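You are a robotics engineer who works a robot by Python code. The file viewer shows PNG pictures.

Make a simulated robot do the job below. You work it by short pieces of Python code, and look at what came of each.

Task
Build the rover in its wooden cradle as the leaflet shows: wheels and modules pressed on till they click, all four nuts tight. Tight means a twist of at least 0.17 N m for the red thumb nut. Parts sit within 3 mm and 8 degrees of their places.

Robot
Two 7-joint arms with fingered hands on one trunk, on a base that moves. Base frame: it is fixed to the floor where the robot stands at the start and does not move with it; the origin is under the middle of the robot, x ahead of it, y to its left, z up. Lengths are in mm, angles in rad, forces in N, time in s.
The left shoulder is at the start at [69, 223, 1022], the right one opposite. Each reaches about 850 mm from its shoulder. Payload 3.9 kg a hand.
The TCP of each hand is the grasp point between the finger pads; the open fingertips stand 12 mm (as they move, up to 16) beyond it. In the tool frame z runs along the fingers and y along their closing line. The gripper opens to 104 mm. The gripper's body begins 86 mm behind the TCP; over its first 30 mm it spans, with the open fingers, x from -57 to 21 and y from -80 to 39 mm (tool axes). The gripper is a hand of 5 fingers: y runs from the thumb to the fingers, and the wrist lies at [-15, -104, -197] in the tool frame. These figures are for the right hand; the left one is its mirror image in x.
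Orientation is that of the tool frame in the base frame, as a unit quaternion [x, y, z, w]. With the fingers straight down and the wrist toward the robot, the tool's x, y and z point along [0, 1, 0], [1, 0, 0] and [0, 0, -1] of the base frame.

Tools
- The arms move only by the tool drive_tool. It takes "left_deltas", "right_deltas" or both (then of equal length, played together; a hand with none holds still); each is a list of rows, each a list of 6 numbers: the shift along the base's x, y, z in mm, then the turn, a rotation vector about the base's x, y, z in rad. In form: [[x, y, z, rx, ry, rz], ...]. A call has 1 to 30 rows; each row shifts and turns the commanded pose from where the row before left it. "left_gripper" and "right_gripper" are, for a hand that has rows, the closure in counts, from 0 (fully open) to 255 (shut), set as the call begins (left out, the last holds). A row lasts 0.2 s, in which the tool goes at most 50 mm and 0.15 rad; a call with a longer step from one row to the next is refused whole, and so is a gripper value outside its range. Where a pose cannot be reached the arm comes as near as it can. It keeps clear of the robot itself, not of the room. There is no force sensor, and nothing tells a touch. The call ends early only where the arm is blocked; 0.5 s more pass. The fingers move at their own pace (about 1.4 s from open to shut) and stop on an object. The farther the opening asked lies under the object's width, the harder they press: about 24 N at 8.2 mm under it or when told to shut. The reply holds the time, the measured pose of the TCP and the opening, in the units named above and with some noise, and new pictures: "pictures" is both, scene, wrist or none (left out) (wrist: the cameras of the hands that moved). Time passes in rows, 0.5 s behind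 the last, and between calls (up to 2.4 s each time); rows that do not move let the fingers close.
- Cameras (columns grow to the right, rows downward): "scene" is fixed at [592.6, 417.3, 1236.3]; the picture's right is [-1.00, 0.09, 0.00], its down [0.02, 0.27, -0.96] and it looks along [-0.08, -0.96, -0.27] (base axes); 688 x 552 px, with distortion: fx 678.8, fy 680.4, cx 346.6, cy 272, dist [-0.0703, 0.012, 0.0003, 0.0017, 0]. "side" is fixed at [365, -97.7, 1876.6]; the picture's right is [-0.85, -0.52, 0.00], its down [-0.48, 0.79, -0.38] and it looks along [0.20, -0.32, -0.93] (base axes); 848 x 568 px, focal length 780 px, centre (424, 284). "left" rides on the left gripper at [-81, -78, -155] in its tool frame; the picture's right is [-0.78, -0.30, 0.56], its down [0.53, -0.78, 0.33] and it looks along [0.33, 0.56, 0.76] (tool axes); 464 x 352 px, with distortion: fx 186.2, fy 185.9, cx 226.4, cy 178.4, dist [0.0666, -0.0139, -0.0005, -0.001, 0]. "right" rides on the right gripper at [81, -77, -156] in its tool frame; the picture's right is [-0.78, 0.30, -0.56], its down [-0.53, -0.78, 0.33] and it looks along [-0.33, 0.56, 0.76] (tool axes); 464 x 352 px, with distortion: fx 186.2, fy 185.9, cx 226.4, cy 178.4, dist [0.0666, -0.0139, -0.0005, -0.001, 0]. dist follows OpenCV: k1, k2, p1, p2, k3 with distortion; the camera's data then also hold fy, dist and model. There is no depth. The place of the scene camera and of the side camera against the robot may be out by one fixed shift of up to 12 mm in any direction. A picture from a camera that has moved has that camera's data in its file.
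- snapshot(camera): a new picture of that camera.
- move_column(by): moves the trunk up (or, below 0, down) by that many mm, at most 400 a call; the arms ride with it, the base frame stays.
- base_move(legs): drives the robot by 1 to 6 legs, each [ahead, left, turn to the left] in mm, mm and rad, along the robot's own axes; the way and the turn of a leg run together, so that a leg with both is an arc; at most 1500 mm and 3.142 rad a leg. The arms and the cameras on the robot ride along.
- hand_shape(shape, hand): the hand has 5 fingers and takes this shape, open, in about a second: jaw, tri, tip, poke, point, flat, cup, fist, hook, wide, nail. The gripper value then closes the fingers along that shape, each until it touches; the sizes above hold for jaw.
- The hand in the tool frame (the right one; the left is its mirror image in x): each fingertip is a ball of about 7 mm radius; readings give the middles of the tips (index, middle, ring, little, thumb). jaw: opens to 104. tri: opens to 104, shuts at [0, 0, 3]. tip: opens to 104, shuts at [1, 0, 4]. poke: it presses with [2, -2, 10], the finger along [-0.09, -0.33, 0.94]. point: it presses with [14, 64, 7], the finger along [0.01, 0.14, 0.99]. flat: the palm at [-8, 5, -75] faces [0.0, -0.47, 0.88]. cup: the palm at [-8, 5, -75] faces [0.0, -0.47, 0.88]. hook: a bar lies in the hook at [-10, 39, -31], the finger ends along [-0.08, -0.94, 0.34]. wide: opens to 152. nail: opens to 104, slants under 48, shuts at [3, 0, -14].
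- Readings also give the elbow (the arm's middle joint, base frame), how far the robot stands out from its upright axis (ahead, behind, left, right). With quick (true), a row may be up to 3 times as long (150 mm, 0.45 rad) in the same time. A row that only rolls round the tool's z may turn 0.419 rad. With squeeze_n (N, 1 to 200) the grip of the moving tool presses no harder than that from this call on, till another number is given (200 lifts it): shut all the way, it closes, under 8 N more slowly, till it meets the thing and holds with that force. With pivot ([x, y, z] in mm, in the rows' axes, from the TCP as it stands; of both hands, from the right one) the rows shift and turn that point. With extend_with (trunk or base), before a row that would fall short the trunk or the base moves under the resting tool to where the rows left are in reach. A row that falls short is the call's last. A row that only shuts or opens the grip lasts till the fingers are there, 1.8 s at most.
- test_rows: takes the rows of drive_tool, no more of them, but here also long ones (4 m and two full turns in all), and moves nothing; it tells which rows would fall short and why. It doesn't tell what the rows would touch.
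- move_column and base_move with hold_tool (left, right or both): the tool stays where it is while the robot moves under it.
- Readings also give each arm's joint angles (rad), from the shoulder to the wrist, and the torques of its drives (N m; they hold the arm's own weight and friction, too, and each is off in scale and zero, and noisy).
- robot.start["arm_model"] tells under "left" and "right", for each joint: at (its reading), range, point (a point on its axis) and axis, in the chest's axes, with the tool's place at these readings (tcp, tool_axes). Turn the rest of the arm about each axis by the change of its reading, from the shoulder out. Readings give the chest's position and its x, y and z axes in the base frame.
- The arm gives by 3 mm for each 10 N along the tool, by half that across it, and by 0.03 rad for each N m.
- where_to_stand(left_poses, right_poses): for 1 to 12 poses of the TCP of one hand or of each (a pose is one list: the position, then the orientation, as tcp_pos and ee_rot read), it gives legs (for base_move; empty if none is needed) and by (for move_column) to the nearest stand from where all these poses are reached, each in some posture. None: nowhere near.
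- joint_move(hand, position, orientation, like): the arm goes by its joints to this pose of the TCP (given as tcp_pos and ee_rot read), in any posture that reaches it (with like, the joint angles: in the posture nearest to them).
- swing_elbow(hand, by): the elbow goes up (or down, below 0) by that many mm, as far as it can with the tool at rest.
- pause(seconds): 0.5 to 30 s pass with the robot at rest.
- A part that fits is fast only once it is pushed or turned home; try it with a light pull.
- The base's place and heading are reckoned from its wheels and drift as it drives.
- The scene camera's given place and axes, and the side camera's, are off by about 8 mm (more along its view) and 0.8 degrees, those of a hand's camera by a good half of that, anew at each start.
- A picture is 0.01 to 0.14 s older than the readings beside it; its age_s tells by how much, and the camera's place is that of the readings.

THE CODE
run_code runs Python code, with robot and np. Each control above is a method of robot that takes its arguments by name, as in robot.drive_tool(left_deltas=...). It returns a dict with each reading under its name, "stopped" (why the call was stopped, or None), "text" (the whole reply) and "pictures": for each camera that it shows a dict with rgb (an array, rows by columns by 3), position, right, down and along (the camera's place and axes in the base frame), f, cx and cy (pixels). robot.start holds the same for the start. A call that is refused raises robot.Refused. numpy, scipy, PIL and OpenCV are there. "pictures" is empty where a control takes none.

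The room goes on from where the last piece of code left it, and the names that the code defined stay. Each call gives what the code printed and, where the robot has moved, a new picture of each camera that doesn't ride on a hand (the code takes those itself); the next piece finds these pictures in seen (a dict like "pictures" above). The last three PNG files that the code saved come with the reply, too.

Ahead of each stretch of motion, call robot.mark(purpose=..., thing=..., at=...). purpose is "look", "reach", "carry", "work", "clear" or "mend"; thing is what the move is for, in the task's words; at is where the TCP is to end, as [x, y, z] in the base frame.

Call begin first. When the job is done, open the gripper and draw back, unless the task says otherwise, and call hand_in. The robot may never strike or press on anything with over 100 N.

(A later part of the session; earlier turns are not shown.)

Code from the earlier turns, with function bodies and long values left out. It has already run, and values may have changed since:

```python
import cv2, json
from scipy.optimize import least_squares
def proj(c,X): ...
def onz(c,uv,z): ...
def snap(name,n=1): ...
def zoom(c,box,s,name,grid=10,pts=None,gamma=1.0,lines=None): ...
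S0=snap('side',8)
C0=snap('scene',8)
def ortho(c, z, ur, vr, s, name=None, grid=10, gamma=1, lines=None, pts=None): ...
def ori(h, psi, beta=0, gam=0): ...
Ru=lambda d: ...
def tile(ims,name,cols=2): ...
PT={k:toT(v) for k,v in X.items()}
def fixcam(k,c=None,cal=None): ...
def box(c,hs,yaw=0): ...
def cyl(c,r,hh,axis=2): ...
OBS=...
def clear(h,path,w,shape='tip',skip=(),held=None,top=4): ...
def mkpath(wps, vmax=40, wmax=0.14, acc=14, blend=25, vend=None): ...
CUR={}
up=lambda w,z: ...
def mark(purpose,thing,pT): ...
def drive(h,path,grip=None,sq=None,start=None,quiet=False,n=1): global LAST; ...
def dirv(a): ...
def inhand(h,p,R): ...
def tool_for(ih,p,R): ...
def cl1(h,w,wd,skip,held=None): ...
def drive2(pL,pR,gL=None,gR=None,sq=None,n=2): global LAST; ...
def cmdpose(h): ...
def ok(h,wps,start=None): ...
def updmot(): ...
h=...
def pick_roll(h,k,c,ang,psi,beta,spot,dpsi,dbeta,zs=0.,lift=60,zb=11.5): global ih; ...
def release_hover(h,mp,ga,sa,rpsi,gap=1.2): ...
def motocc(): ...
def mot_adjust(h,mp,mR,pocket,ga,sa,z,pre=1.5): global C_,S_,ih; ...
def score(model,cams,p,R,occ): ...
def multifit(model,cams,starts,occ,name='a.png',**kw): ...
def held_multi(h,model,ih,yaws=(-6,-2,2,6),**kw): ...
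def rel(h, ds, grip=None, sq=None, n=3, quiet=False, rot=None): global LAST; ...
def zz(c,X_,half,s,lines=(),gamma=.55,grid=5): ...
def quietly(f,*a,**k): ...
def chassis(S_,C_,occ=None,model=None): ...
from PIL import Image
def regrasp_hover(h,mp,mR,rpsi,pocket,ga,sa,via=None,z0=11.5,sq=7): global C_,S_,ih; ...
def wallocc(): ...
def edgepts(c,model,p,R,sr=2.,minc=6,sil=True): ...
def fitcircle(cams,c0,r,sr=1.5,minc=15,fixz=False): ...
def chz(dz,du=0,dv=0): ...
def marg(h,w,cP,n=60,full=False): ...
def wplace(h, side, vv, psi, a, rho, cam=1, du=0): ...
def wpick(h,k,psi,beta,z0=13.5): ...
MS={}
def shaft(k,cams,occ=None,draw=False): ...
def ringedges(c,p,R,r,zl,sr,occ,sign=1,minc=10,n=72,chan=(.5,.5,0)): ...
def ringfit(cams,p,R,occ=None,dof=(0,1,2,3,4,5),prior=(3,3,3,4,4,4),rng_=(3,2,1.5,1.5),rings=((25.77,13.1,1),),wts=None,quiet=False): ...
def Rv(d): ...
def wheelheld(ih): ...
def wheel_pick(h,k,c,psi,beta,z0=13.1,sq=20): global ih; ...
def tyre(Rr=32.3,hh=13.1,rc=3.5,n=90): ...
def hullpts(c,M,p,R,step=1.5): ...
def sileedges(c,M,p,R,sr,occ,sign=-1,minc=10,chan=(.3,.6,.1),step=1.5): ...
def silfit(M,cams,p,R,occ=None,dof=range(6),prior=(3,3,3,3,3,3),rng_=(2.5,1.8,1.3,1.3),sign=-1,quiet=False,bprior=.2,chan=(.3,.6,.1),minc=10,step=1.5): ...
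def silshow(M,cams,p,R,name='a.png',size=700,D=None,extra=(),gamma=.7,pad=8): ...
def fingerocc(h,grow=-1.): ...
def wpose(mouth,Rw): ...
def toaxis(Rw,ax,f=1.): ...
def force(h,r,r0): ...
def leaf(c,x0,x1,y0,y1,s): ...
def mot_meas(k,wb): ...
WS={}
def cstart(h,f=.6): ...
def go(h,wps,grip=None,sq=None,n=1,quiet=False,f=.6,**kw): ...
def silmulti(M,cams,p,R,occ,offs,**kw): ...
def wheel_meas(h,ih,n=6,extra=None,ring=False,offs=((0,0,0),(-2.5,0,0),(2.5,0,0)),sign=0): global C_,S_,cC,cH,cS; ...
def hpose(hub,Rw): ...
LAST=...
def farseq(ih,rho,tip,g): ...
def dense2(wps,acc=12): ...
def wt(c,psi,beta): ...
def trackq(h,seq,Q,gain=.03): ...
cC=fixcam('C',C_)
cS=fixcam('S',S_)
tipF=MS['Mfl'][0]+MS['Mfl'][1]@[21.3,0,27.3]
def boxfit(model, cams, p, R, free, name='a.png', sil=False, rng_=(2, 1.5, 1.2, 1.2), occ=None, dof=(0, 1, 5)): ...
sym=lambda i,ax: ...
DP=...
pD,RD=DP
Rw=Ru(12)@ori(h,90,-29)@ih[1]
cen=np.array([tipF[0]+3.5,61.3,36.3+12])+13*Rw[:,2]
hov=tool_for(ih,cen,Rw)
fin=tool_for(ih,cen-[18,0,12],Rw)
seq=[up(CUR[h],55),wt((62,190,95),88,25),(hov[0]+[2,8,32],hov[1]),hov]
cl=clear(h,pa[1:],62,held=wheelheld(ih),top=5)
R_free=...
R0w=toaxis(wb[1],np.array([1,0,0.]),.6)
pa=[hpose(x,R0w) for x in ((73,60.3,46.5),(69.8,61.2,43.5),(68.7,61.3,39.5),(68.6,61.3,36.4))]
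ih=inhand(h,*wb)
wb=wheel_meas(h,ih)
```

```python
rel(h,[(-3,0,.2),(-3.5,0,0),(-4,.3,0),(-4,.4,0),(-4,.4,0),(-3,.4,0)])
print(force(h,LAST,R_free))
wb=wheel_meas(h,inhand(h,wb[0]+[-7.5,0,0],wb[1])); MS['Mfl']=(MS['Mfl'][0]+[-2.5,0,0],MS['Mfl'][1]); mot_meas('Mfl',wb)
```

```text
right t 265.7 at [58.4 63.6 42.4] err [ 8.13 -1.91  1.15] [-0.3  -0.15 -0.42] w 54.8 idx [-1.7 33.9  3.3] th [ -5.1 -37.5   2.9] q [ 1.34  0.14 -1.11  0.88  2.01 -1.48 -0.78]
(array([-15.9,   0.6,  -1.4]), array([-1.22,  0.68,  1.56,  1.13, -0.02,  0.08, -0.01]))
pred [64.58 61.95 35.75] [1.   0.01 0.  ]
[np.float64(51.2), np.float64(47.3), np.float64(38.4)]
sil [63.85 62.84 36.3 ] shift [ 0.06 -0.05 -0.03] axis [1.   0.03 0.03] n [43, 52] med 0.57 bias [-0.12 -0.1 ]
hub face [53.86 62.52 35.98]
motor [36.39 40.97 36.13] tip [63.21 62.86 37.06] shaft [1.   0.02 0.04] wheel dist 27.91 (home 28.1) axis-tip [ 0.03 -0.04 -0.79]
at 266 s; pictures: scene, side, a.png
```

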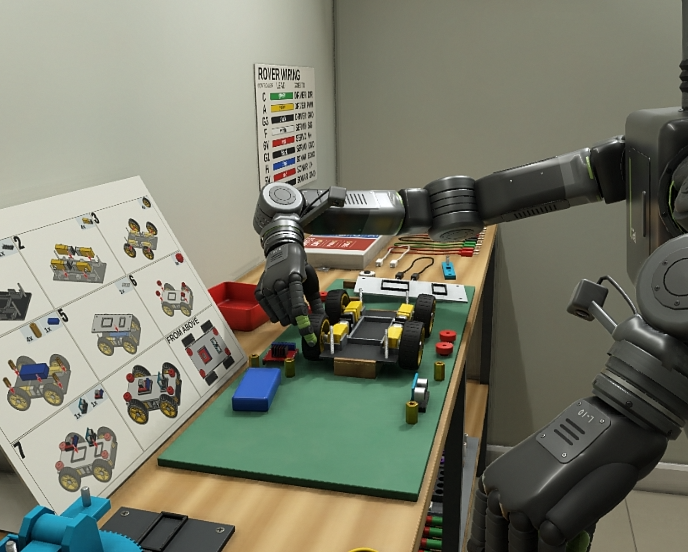

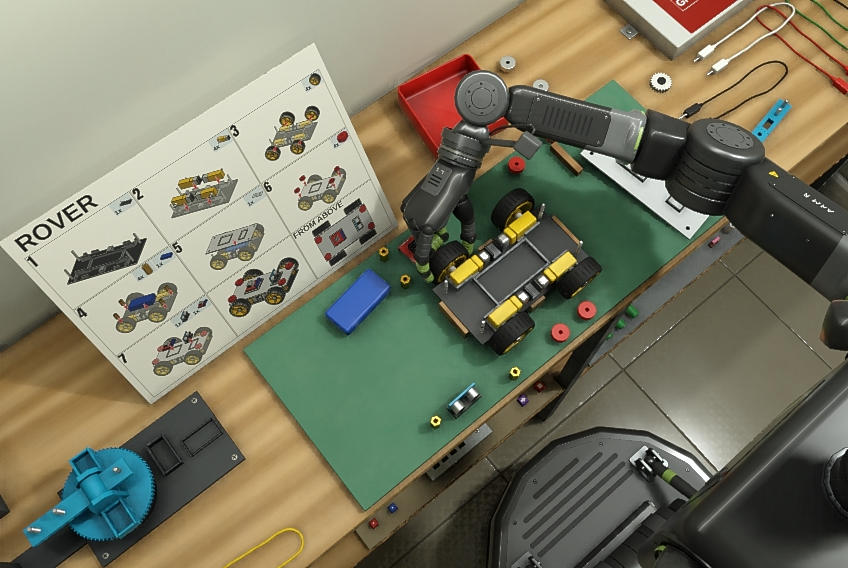

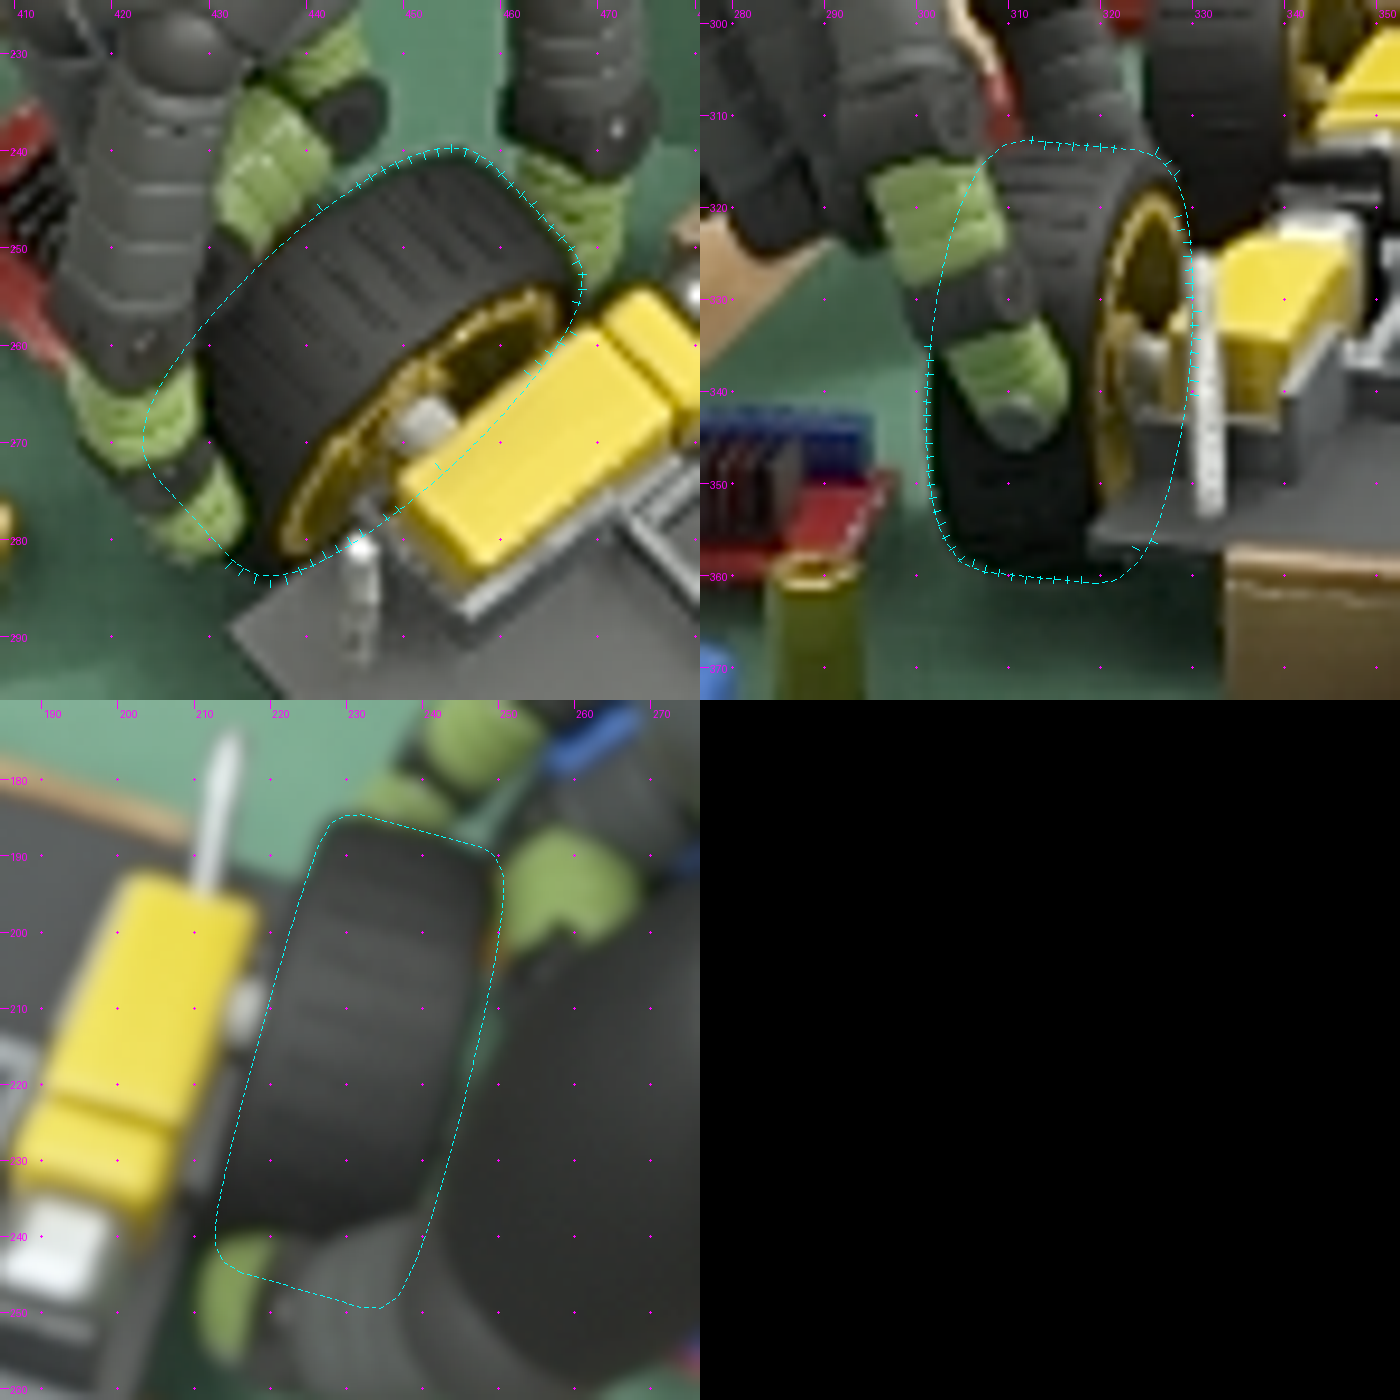

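```python
rel(h,[(5,-.6,0),(5,-.6,0),(4.5,-.4,0),(3,0,0),(2,0,0)])
print(force(h,LAST,R_free))
wb=wheel_meas(h,inhand(h,wb[0]+[3,-.5,0],wb[1])); MS['Mfl']=(MS['Mfl'][0]+[2.5,0,0],MS['Mfl'][1]); mot_meas('Mfl',wb)
for k in ('sp1','sp2','sp3','sp4','n3','n4','n2','m1','m2'):
    o=[]
    for nm,c0,c1 in (('S',fixcam('S',S0),cS),('C',fixcam('C',C0),cC)):
        uv=proj(c0,PT[k])[0]; x,y=int(uv[0]),int(uv[1]); a0=c0['rgb'][y-9:y+10,x-9:x+10].astype(np.float32).mean(2); a1=c1['rgb'][y-9:y+10,x-9:x+10].astype(np.float32).mean(2)
        try: cc,W=cv2.findTransformECC(a0,a1,np.eye(2,3,dtype=np.float32),cv2.MOTION_TRANSLATION,(3,50,1e-4),None,1); o.append((onz(c1,uv+W[:,2],PT[k][2])-onz(c1,uv,PT[k][2])).ravel()[:2].round(2).tolist()+[round(cc,2)])
        except Exception as e: o.append(None)
    print(k,o)
```

```text
right t 267.2 at [67.3 63.6 40.7] err [-2.42 -0.31 -0.53] [0.07 0.13 0.11] w 55.2 idx [ 1.6 33.   3.4] th [ -1.1 -37.5   3.2] q [ 1.36  0.08 -1.1   0.73  2.02 -1.53 -0.86]
(array([ 5.1, -0.1,  0.1]), array([-0.75,  0.39,  0.76, -0.02,  0.13,  0.02, -0.12]))
pred [66.85 62.34 36.3 ] [1.   0.03 0.03]
[np.float64(49.7), np.float64(48.0), np.float64(47.6)]
sil [66.56 61.48 35.15] shift [ 0.01 -0.02 -0.03] axis [ 1.    0.   -0.06] n [45, 60] med 0.4 bias [-0.47  0.01]
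hub face [56.58 61.48 35.7 ]
motor [38.94 40.59 36.38] tip [66.24 61.89 36.71] shaft [1.   0.   0.02] wheel dist 27.59 (home 28.1) axis-tip [-0.08 -0.41 -1.53]
sp1 [[-0.9, 0.24, 0.8], [-1.06, 0.42, 0.94]]
sp2 [[-0.92, 0.22, 0.81], [-0.78, 0.74, 0.69]]
sp3 [[-0.83, -0.05, 0.95], [-0.86, 0.02, 0.98]]
sp4 [[-0.86, -0.05, 0.92], [-0.64, 0.02, 0.97]]
n3 [None, [-1.34, 2.55, 0.74]]
n4 [[-0.65, -0.15, 0.91], [-0.64, -0.07, 0.92]]
n2 [[-0.73, 0.28, 0.94], None]
m1 [[0.13, 1.41, 0.85], [-0.18, -0.45, 0.96]]
m2 [[-1.08, -0.12, 0.83], [-1.26, -0.08, 0.94]]
at 267 s; pictures: scene, side, a.png
```

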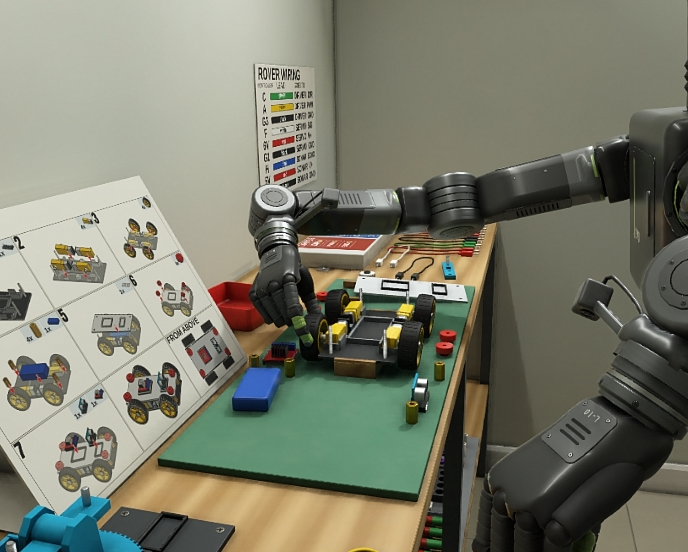

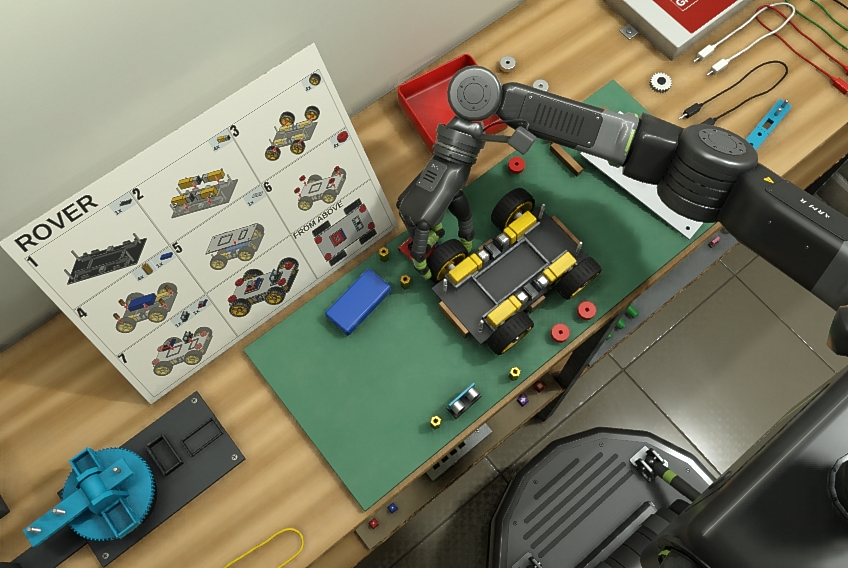

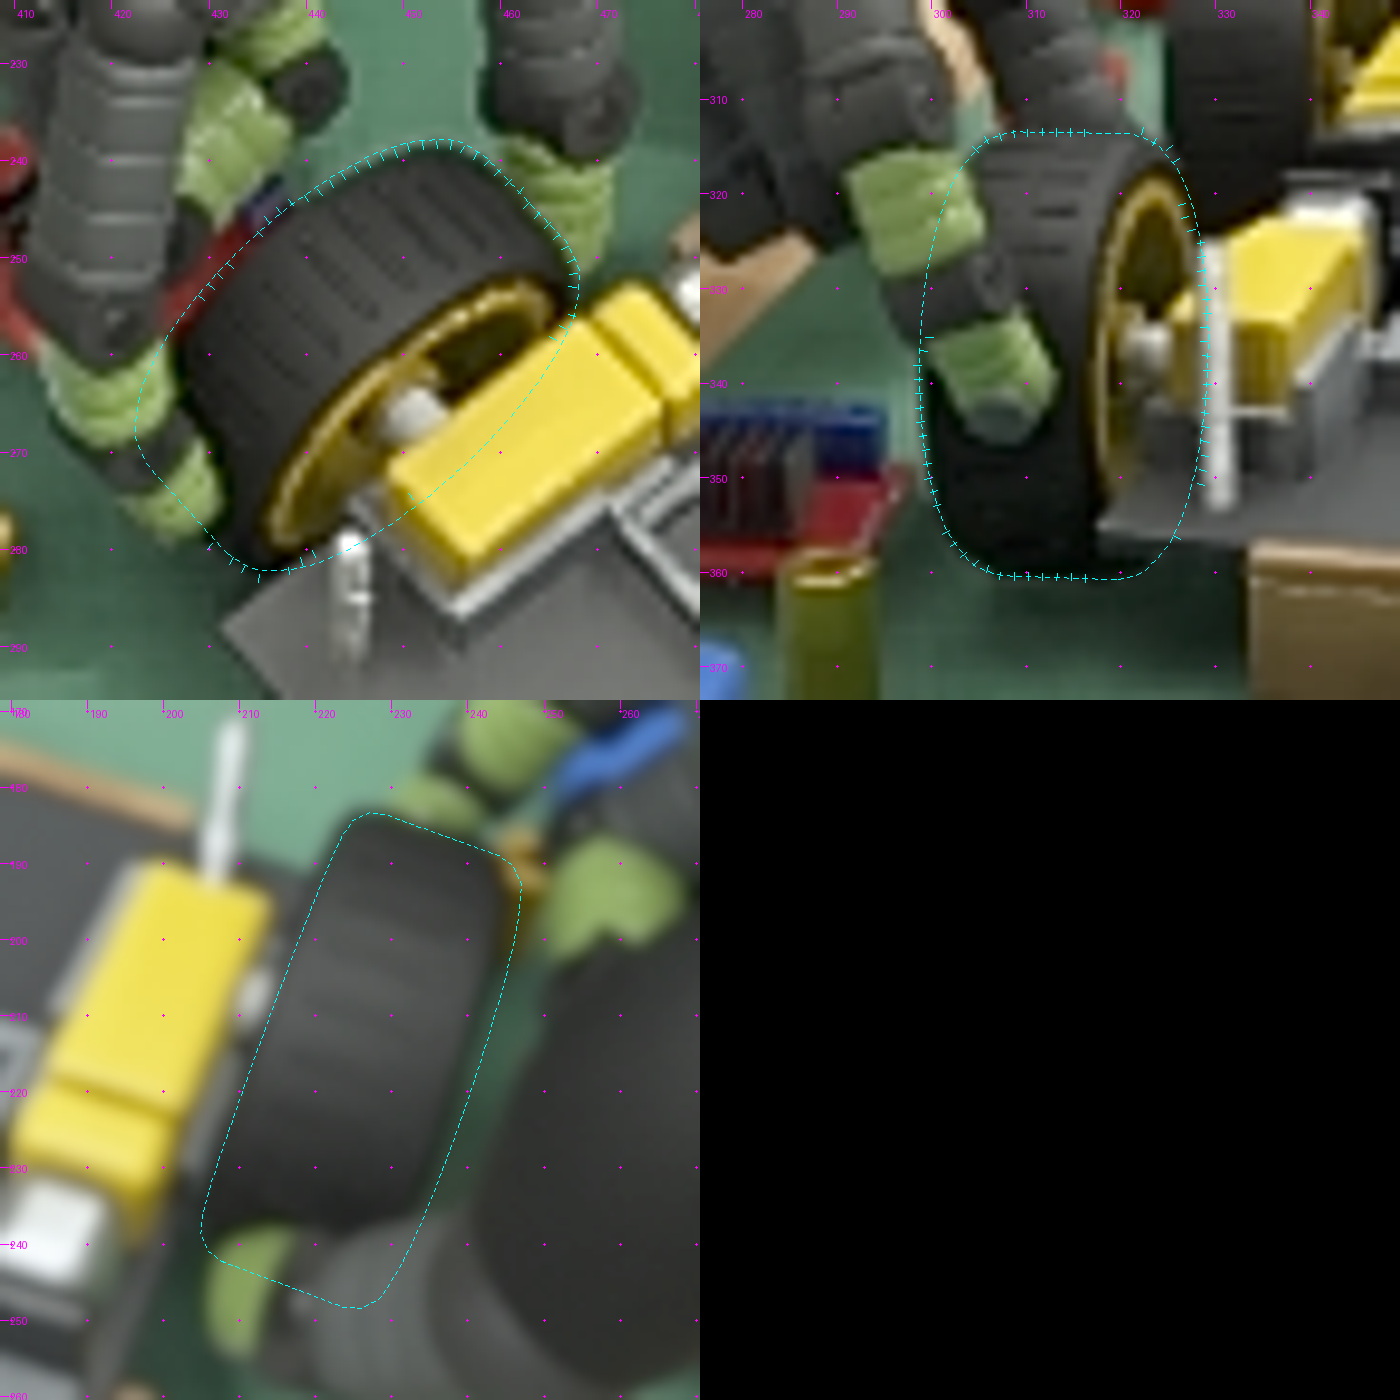

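```python
S_=snap('scene',4); C_=snap('side',4)
Image.fromarray(S_['rgb']).resize((1376,1104),Image.BICUBIC).save('a.png'); Image.fromarray(C_['rgb']).resize((1696,1136),Image.BICUBIC).save('b.png')
```

```text
at 267 s; pictures: a.png, b.png
```

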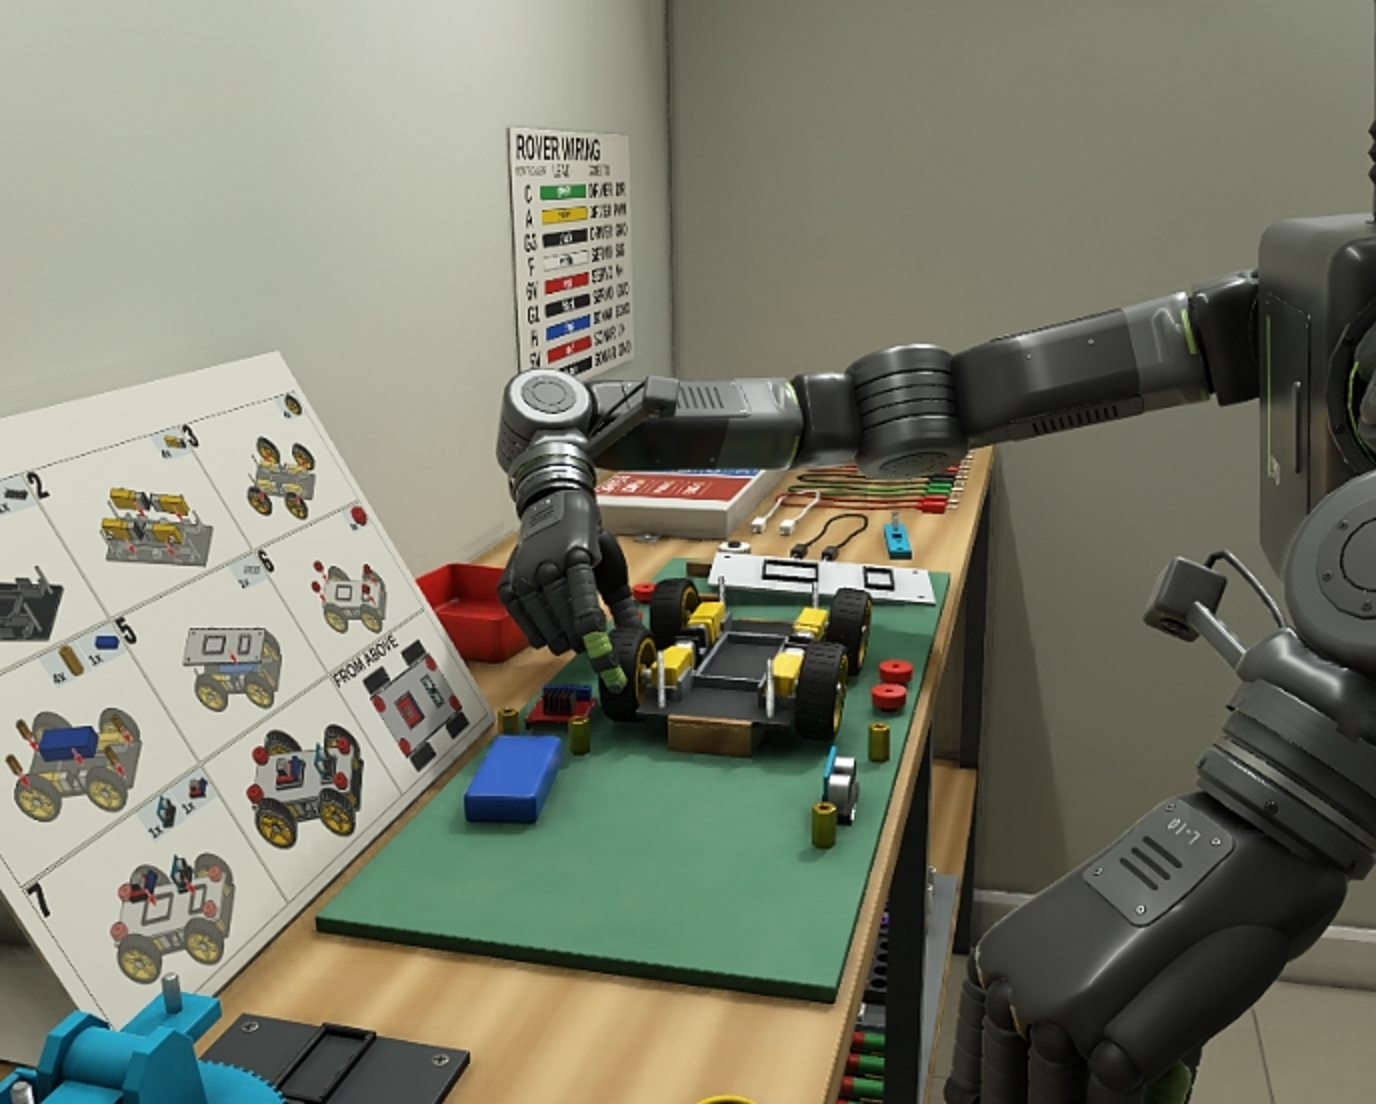

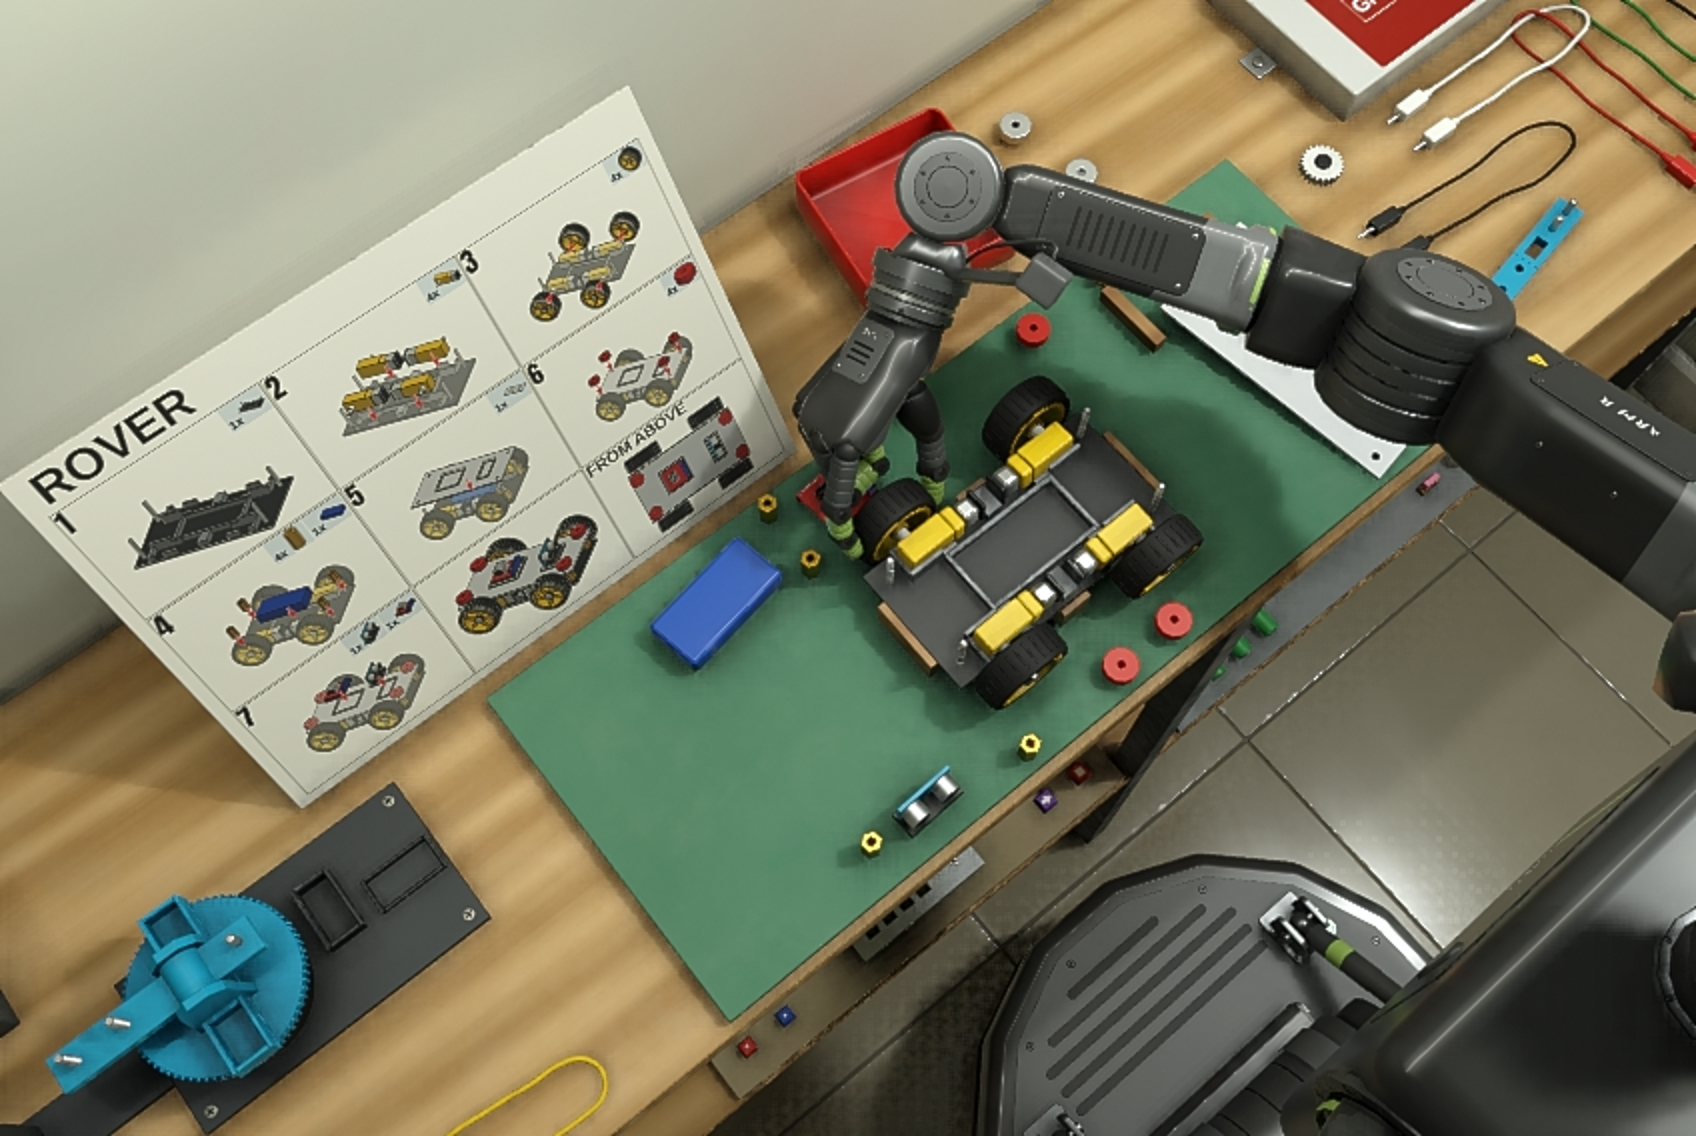

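```python
WS['Wfl']=wb; OBS['Wfl']=cyl((66.6,61.7,35.5),32.5,13,0)
S_=snap('scene',12); C_=snap('side',12); cS=fixcam('S',S_); cC=fixcam('C',C_)
print({k:np.round(v,1) for k,v in PT.items()})
ims=[]
for k in ('sp1','sp2','sp3','sp4'):
    p=np.array([PT[k][0]-.85,PT[k][1],12.])
    ims.append(zz(cC,p,14,14,gamma=.8))
for k in ('sp1','sp2','sp3','sp4'):
    p=np.array([PT[k][0]-.85,PT[k][1],12.])
    ims.append(zz(cS,p,14,14,gamma=.8))
tile(ims,'a.png',cols=4)
zoom(C_,(90,250,200,345),10,'b.png',grid=0)
zoom(S_,(0,305,90,420),9,'c.png',grid=0)
```

```text
{'sAt': array([36.8, 88. , 64.2]), 'sAb': array([36.2, 88.2, 25.2]), 'sBt': array([-36.8,  88.1,  64.2]), 'sBb': array([-37.6,  88.3,  25.2]), 'sCt': array([ 36.9, -88. ,  64.2]), 'sDt': array([-36.9, -88.1,  64.2]), 'pA': array([51.7, 99.4, 23.7]), 'pB': array([-51.4,  98.5,  25.1]), 'dh1': array([  82.4, -292.8,   22. ]), 'dh3': array([ -90.7, -321.6,    8.9]), 'dh4': array([-103. , -249. ,    7.5]), 'dc1': array([  96.2, -303.3,   22.1]), 'dc2': array([  79.7, -206.7,   21. ]), 'dc4': array([-117.6, -239.8,    5.6]), 'dc3': array([-100.9, -336.5,    6.7]), 'm1': array([150.7, 349.8,  -0.2]), 'm2': array([-122.4,  349.4,   -0. ]), 'm3': array([-121.8, -349.4,    0.2]), 'n1': array([ 134.7, -202.4,   15.1]), 'n2': array([ 127.5, -124.9,   15.1]), 'n3': array([-104.1,  -48.2,   15.3]), 'n4': array([-105.1,    1.6,   15.2]), 'w1': array([ 30.5, 300.6,  25.6]), 'w2': array([-57.6, 271.8,  25.6]), 'w3': array([-16.2, 171.6,  25.7]), 'w4': array([  49.4, -150.9,   25.7]), 'sp1': array([136.5, 116.4,  24.1]), 'sp2': array([ 84.6, 119.3,  24.1]), 'sp3': array([-93.5, 210.8,  24.1]), 'sp4': array([-109. ,   88.7,   24.1]), 't1': array([126.9, 329.7,  37.6]), 't2': array([135.1, -51.3,  37.8]), 't3': array([ 135.6, -316.9,   37.9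]), 't4': array([ -64.9, -148.6,   37.4]), 'dh2': array([  70. , -220.1,   21.3]), 'm4': array([ 152.1, -350.5,   -0. ]), 'ch0': array([23.6, 46.9, 34.1]), 'ch1': array([-24.1,  47. ,  34.1]), 'ch2': array([ 23.8, -46.6,  34.1]), 'ch3': array([-24.1, -46.4,  34.1]), 'bl0': array([39. ,  0.3, 34.1]), 'bl1': array([-39.2,   0.5,  34.2]), 'lf0': array([271.4, 414.1, 180.5]), 'lf1': array([272.2, 274.1, 182.5]), 'lf2': array([271.8, 143.8, 181.3]), 'lf3': array([230.7, 412. , 109.7]), 'lf4': array([228.8, 276.9, 106.4]), 'lf5': array([229.2, 144.6, 107.7]), 'lf6': array([184.7, 414.1,  30.5]), 'lf7': array([188.6, 277.2,  37.4]), 'lf8': array([185.1, 146.9,  31.5]), 'lf9': array([294.2,  87.2, 220.9]), 'lf10': array([251.1,  87.2, 145.5]), 'lf11': array([308.6, 427.6, 244.7]), 'wa1': array([ 210.7, -251. ,    4.5]), 'gear': array([ 101.5, -405.3,    2.7])}
at 267 s; pictures: a.png, b.png, c.png
```

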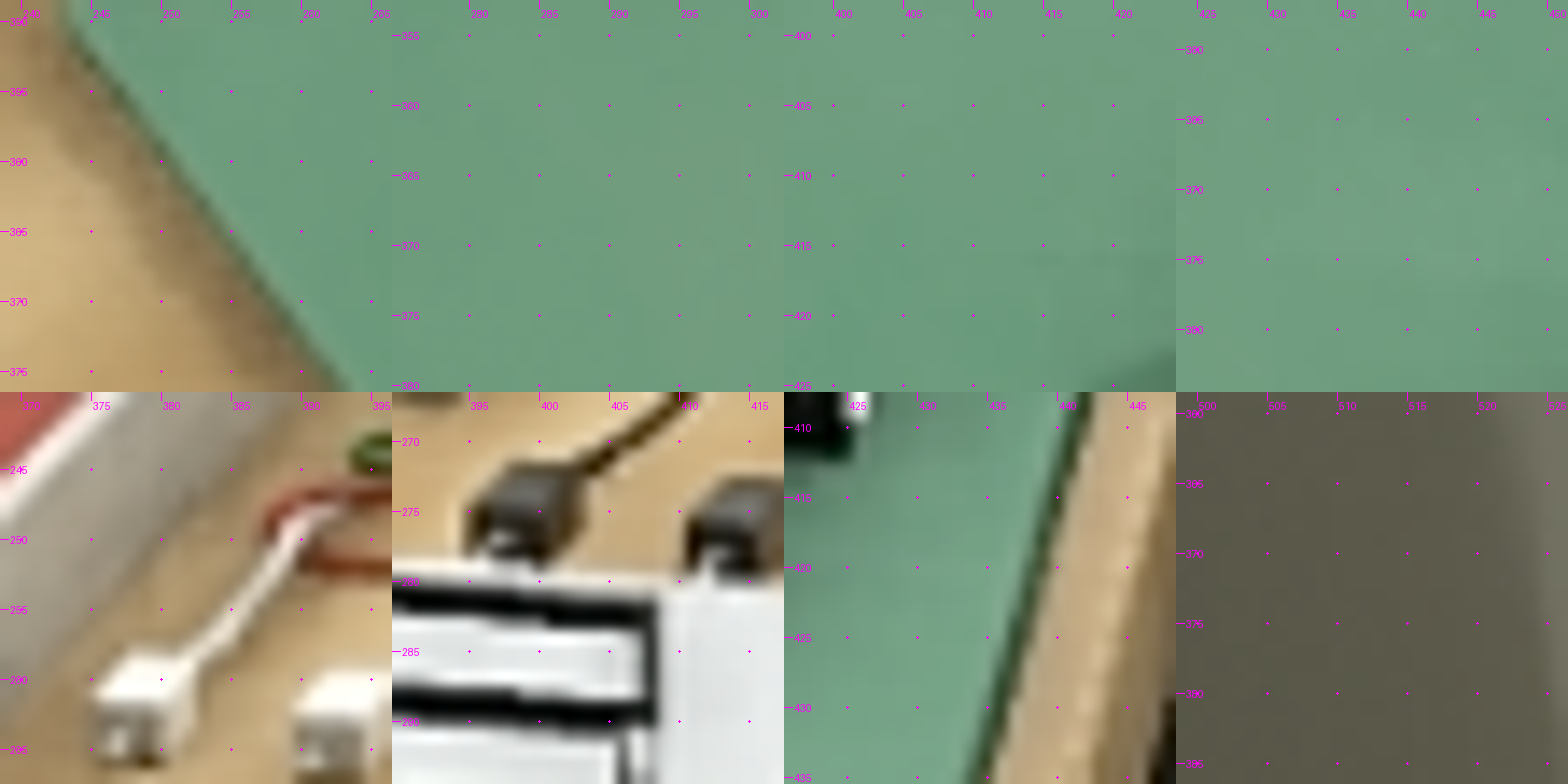

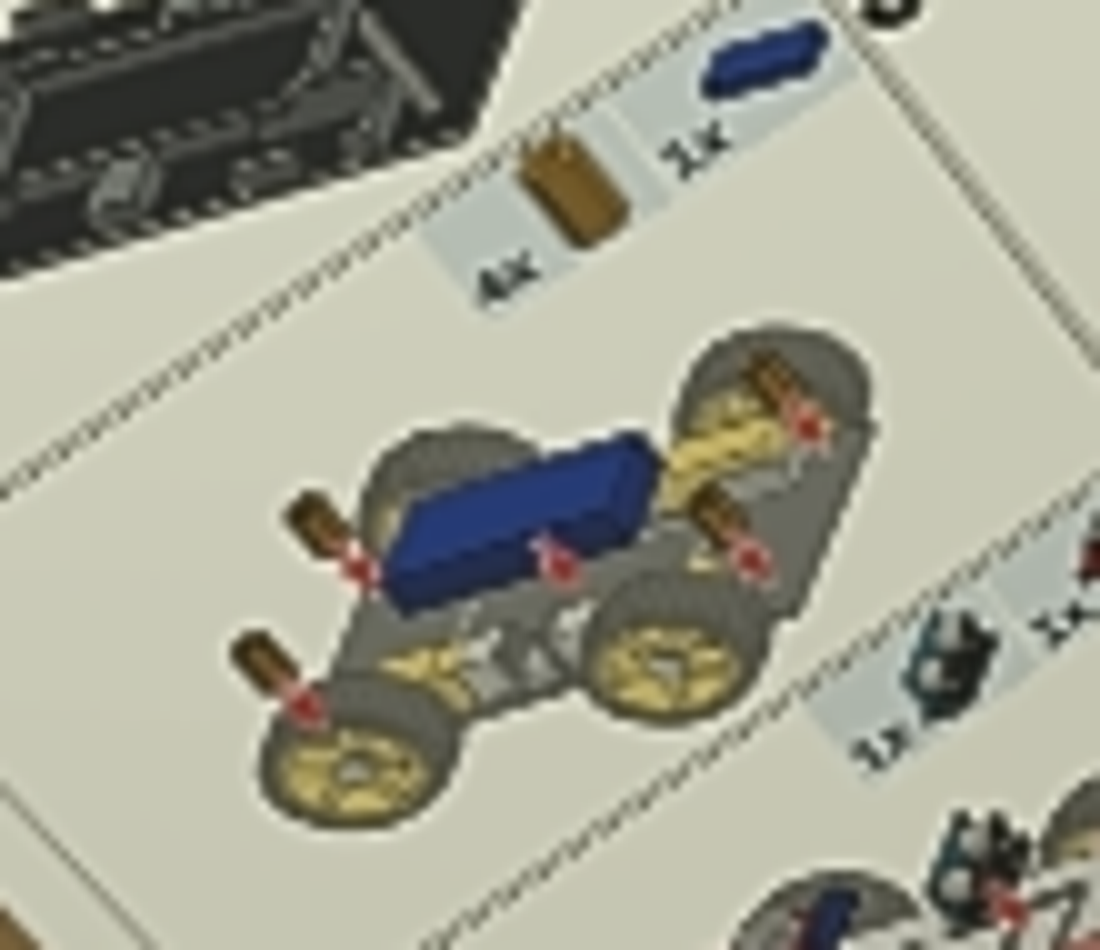

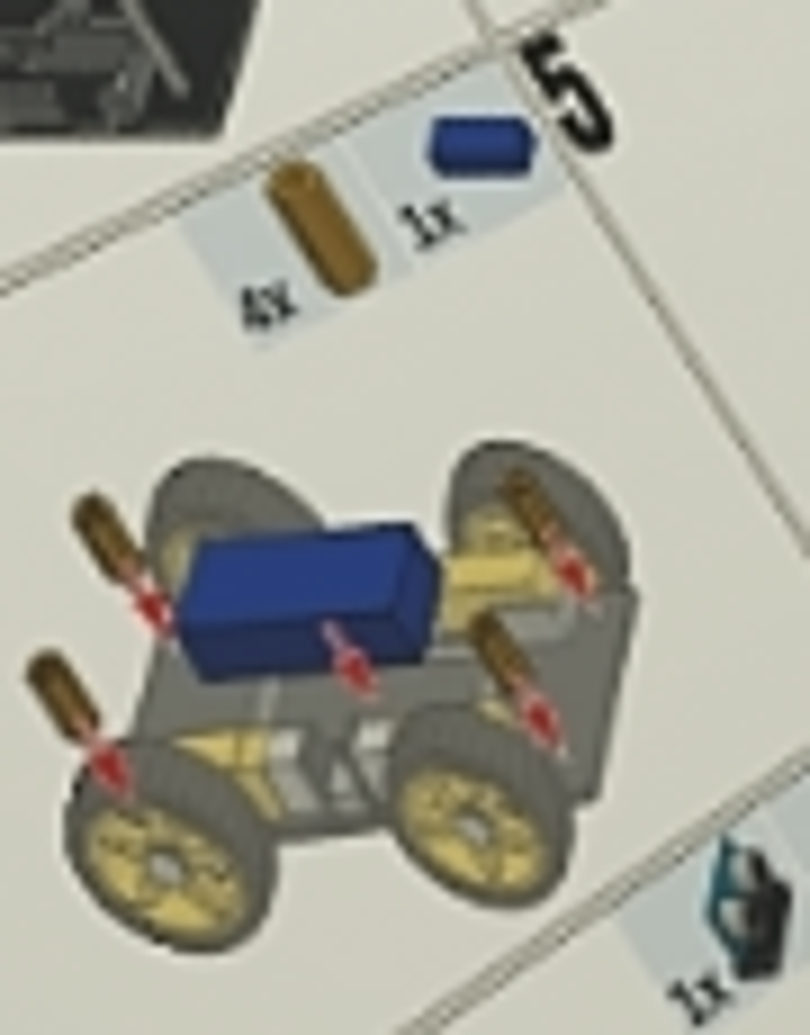

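```python
print(fixcam('S')['position'],fixcam('C')['position'],S0['rgb'].shape,C0['rgb'].shape)
S_,C_=C_,S_
cS=fixcam('S',S_); cC=fixcam('C',C_)
def shots(n=6):
    global S_,C_,cS,cC
    S_=snap('side',n); C_=snap('scene',n); cS=fixcam('S',S_); cC=fixcam('C',C_)
ims=[]
for c in (cS,cC):
  for k in ('sp1','sp2','sp3','sp4'):
    p=np.array([PT[k][0]-.85,PT[k][1],12.])
    ims.append(zz(c,p,14,14,gamma=.8))
tile(ims,'a.png',cols=4)
```

```text
[-245.51  351.48 1020.15] [-206.83  902.72  367.65] (568, 848, 3) (552, 688, 3)
at 267 s; pictures: a.png
```

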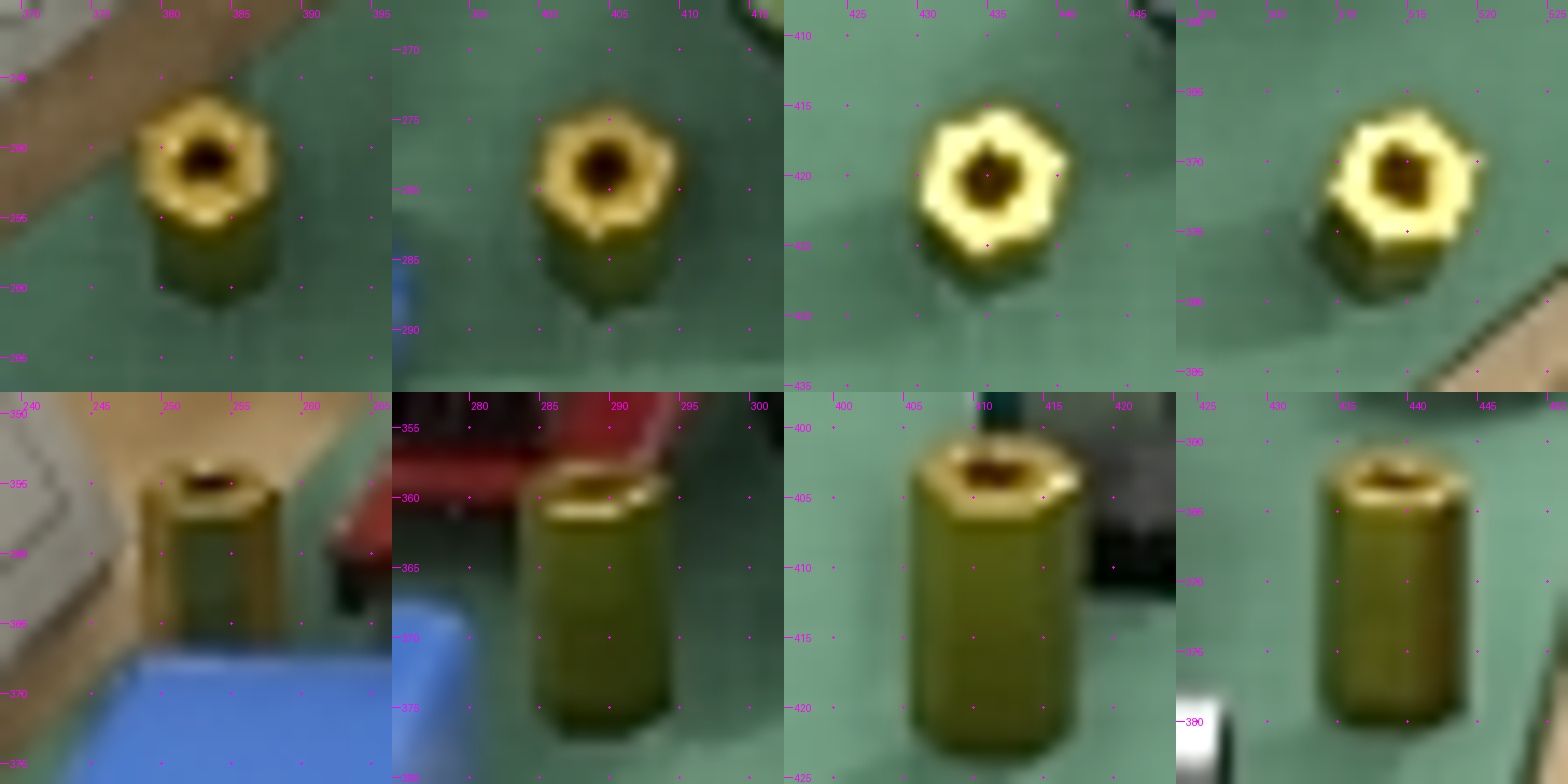

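```python
from scipy.ndimage import gaussian_filter
def hexfit(c,p,z=24.2,quiet=False):
    uv0=proj(c,[p[0],p[1],z])[0]; x0,y0=np.round(uv0).astype(int); r=9
    xs=np.arange(x0-r,x0+r+1); ys=np.arange(y0-r,y0+r+1); im=c['rgb'][y0-r:y0+r+1,x0-r:x0+r+1].astype(float)[:,:,0]
    ss=5; fx=(np.arange(len(xs)*ss)+.5)/ss-.5+xs[0]; fy=(np.arange(len(ys)*ss)+.5)/ss-.5+ys[0]; FX,FY=np.meshgrid(fx,fy)
    Pq=onz(c,np.c_[FX.ravel(),FY.ravel()],z)[:,:2].reshape(len(fy),len(fx),2)
    def rend(x):
        d=Pq-x[:2]; a=np.radians(x[2]+np.array([0,60,120])); e=np.abs(d@np.array([np.cos(a),np.sin(a)])).max(2)
        sg=lambda t:1/(1+np.exp(np.clip(-t/.12,-30,30)))
        A=sg(x[3]/2-e); B=sg(x[4]/2-np.linalg.norm(d,axis=2))
        f=lambda m:gaussian_filter(m,abs(x[5])*ss)[2::ss,2::ss].ravel()
        return np.c_[f(A*(1-B)),f(B),f(1-A)]
    def res(x):
        M=rend(x); co=np.linalg.lstsq(M,im.ravel(),rcond=None)[0]; return M@co-im.ravel()
    best=min((least_squares(res,[p[0],p[1],a,12,5.5,.5],diff_step=None,loss='soft_l1',f_scale=15,x_scale=[1,1,10,1,1,.2]) for a in (0,20,40)),key=lambda s:s.cost)
    x=best.x; x[2]%=60
    if not quiet: print(x.round(2),round(best.cost))
    return x
SP={}
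for k in ('sp1','sp2','sp3','sp4'):
    SP[k]=hexfit(cS,PT[k]+[-.85,0,0])
ims=[ortho(cS,24.2,(SP[k][0]-12,SP[k][0]+12),(SP[k][1]-12,SP[k][1]+12),16,grid=5,lines=[[SP[k][:2]+SP[k][3]/2/np.cos(np.pi/6)*dirv(SP[k][2]+30+60*i)[:2] for i in range(7)]]) for k in SP]
st={'A':(36.9,88.05),'B':(-36.9,88.05),'C':(36.9,-88.05),'D':(-36.9,-88.05)}
for c in (cS,cC):
    for k in st: ims.append(zz(c,np.array([st[k][0]-1,st[k][1],64.2]),8,24,gamma=.8,lines=[np.array([[st[k][0],st[k][1],40],[st[k][0],st[k][1],64.2]])]))
tile(ims,'a.png',cols=4)
```

```text
[135.32 116.92  53.14  12.23   5.57   0.42] 48155
[ 83.72 119.43  38.77  12.06   5.9    0.46] 19825
[-94.5  210.86  38.64  11.81   5.89   0.33] 27904
[-110.01   88.49   29.86   11.72    5.86    0.28] 32445
at 267 s; pictures: a.png
```

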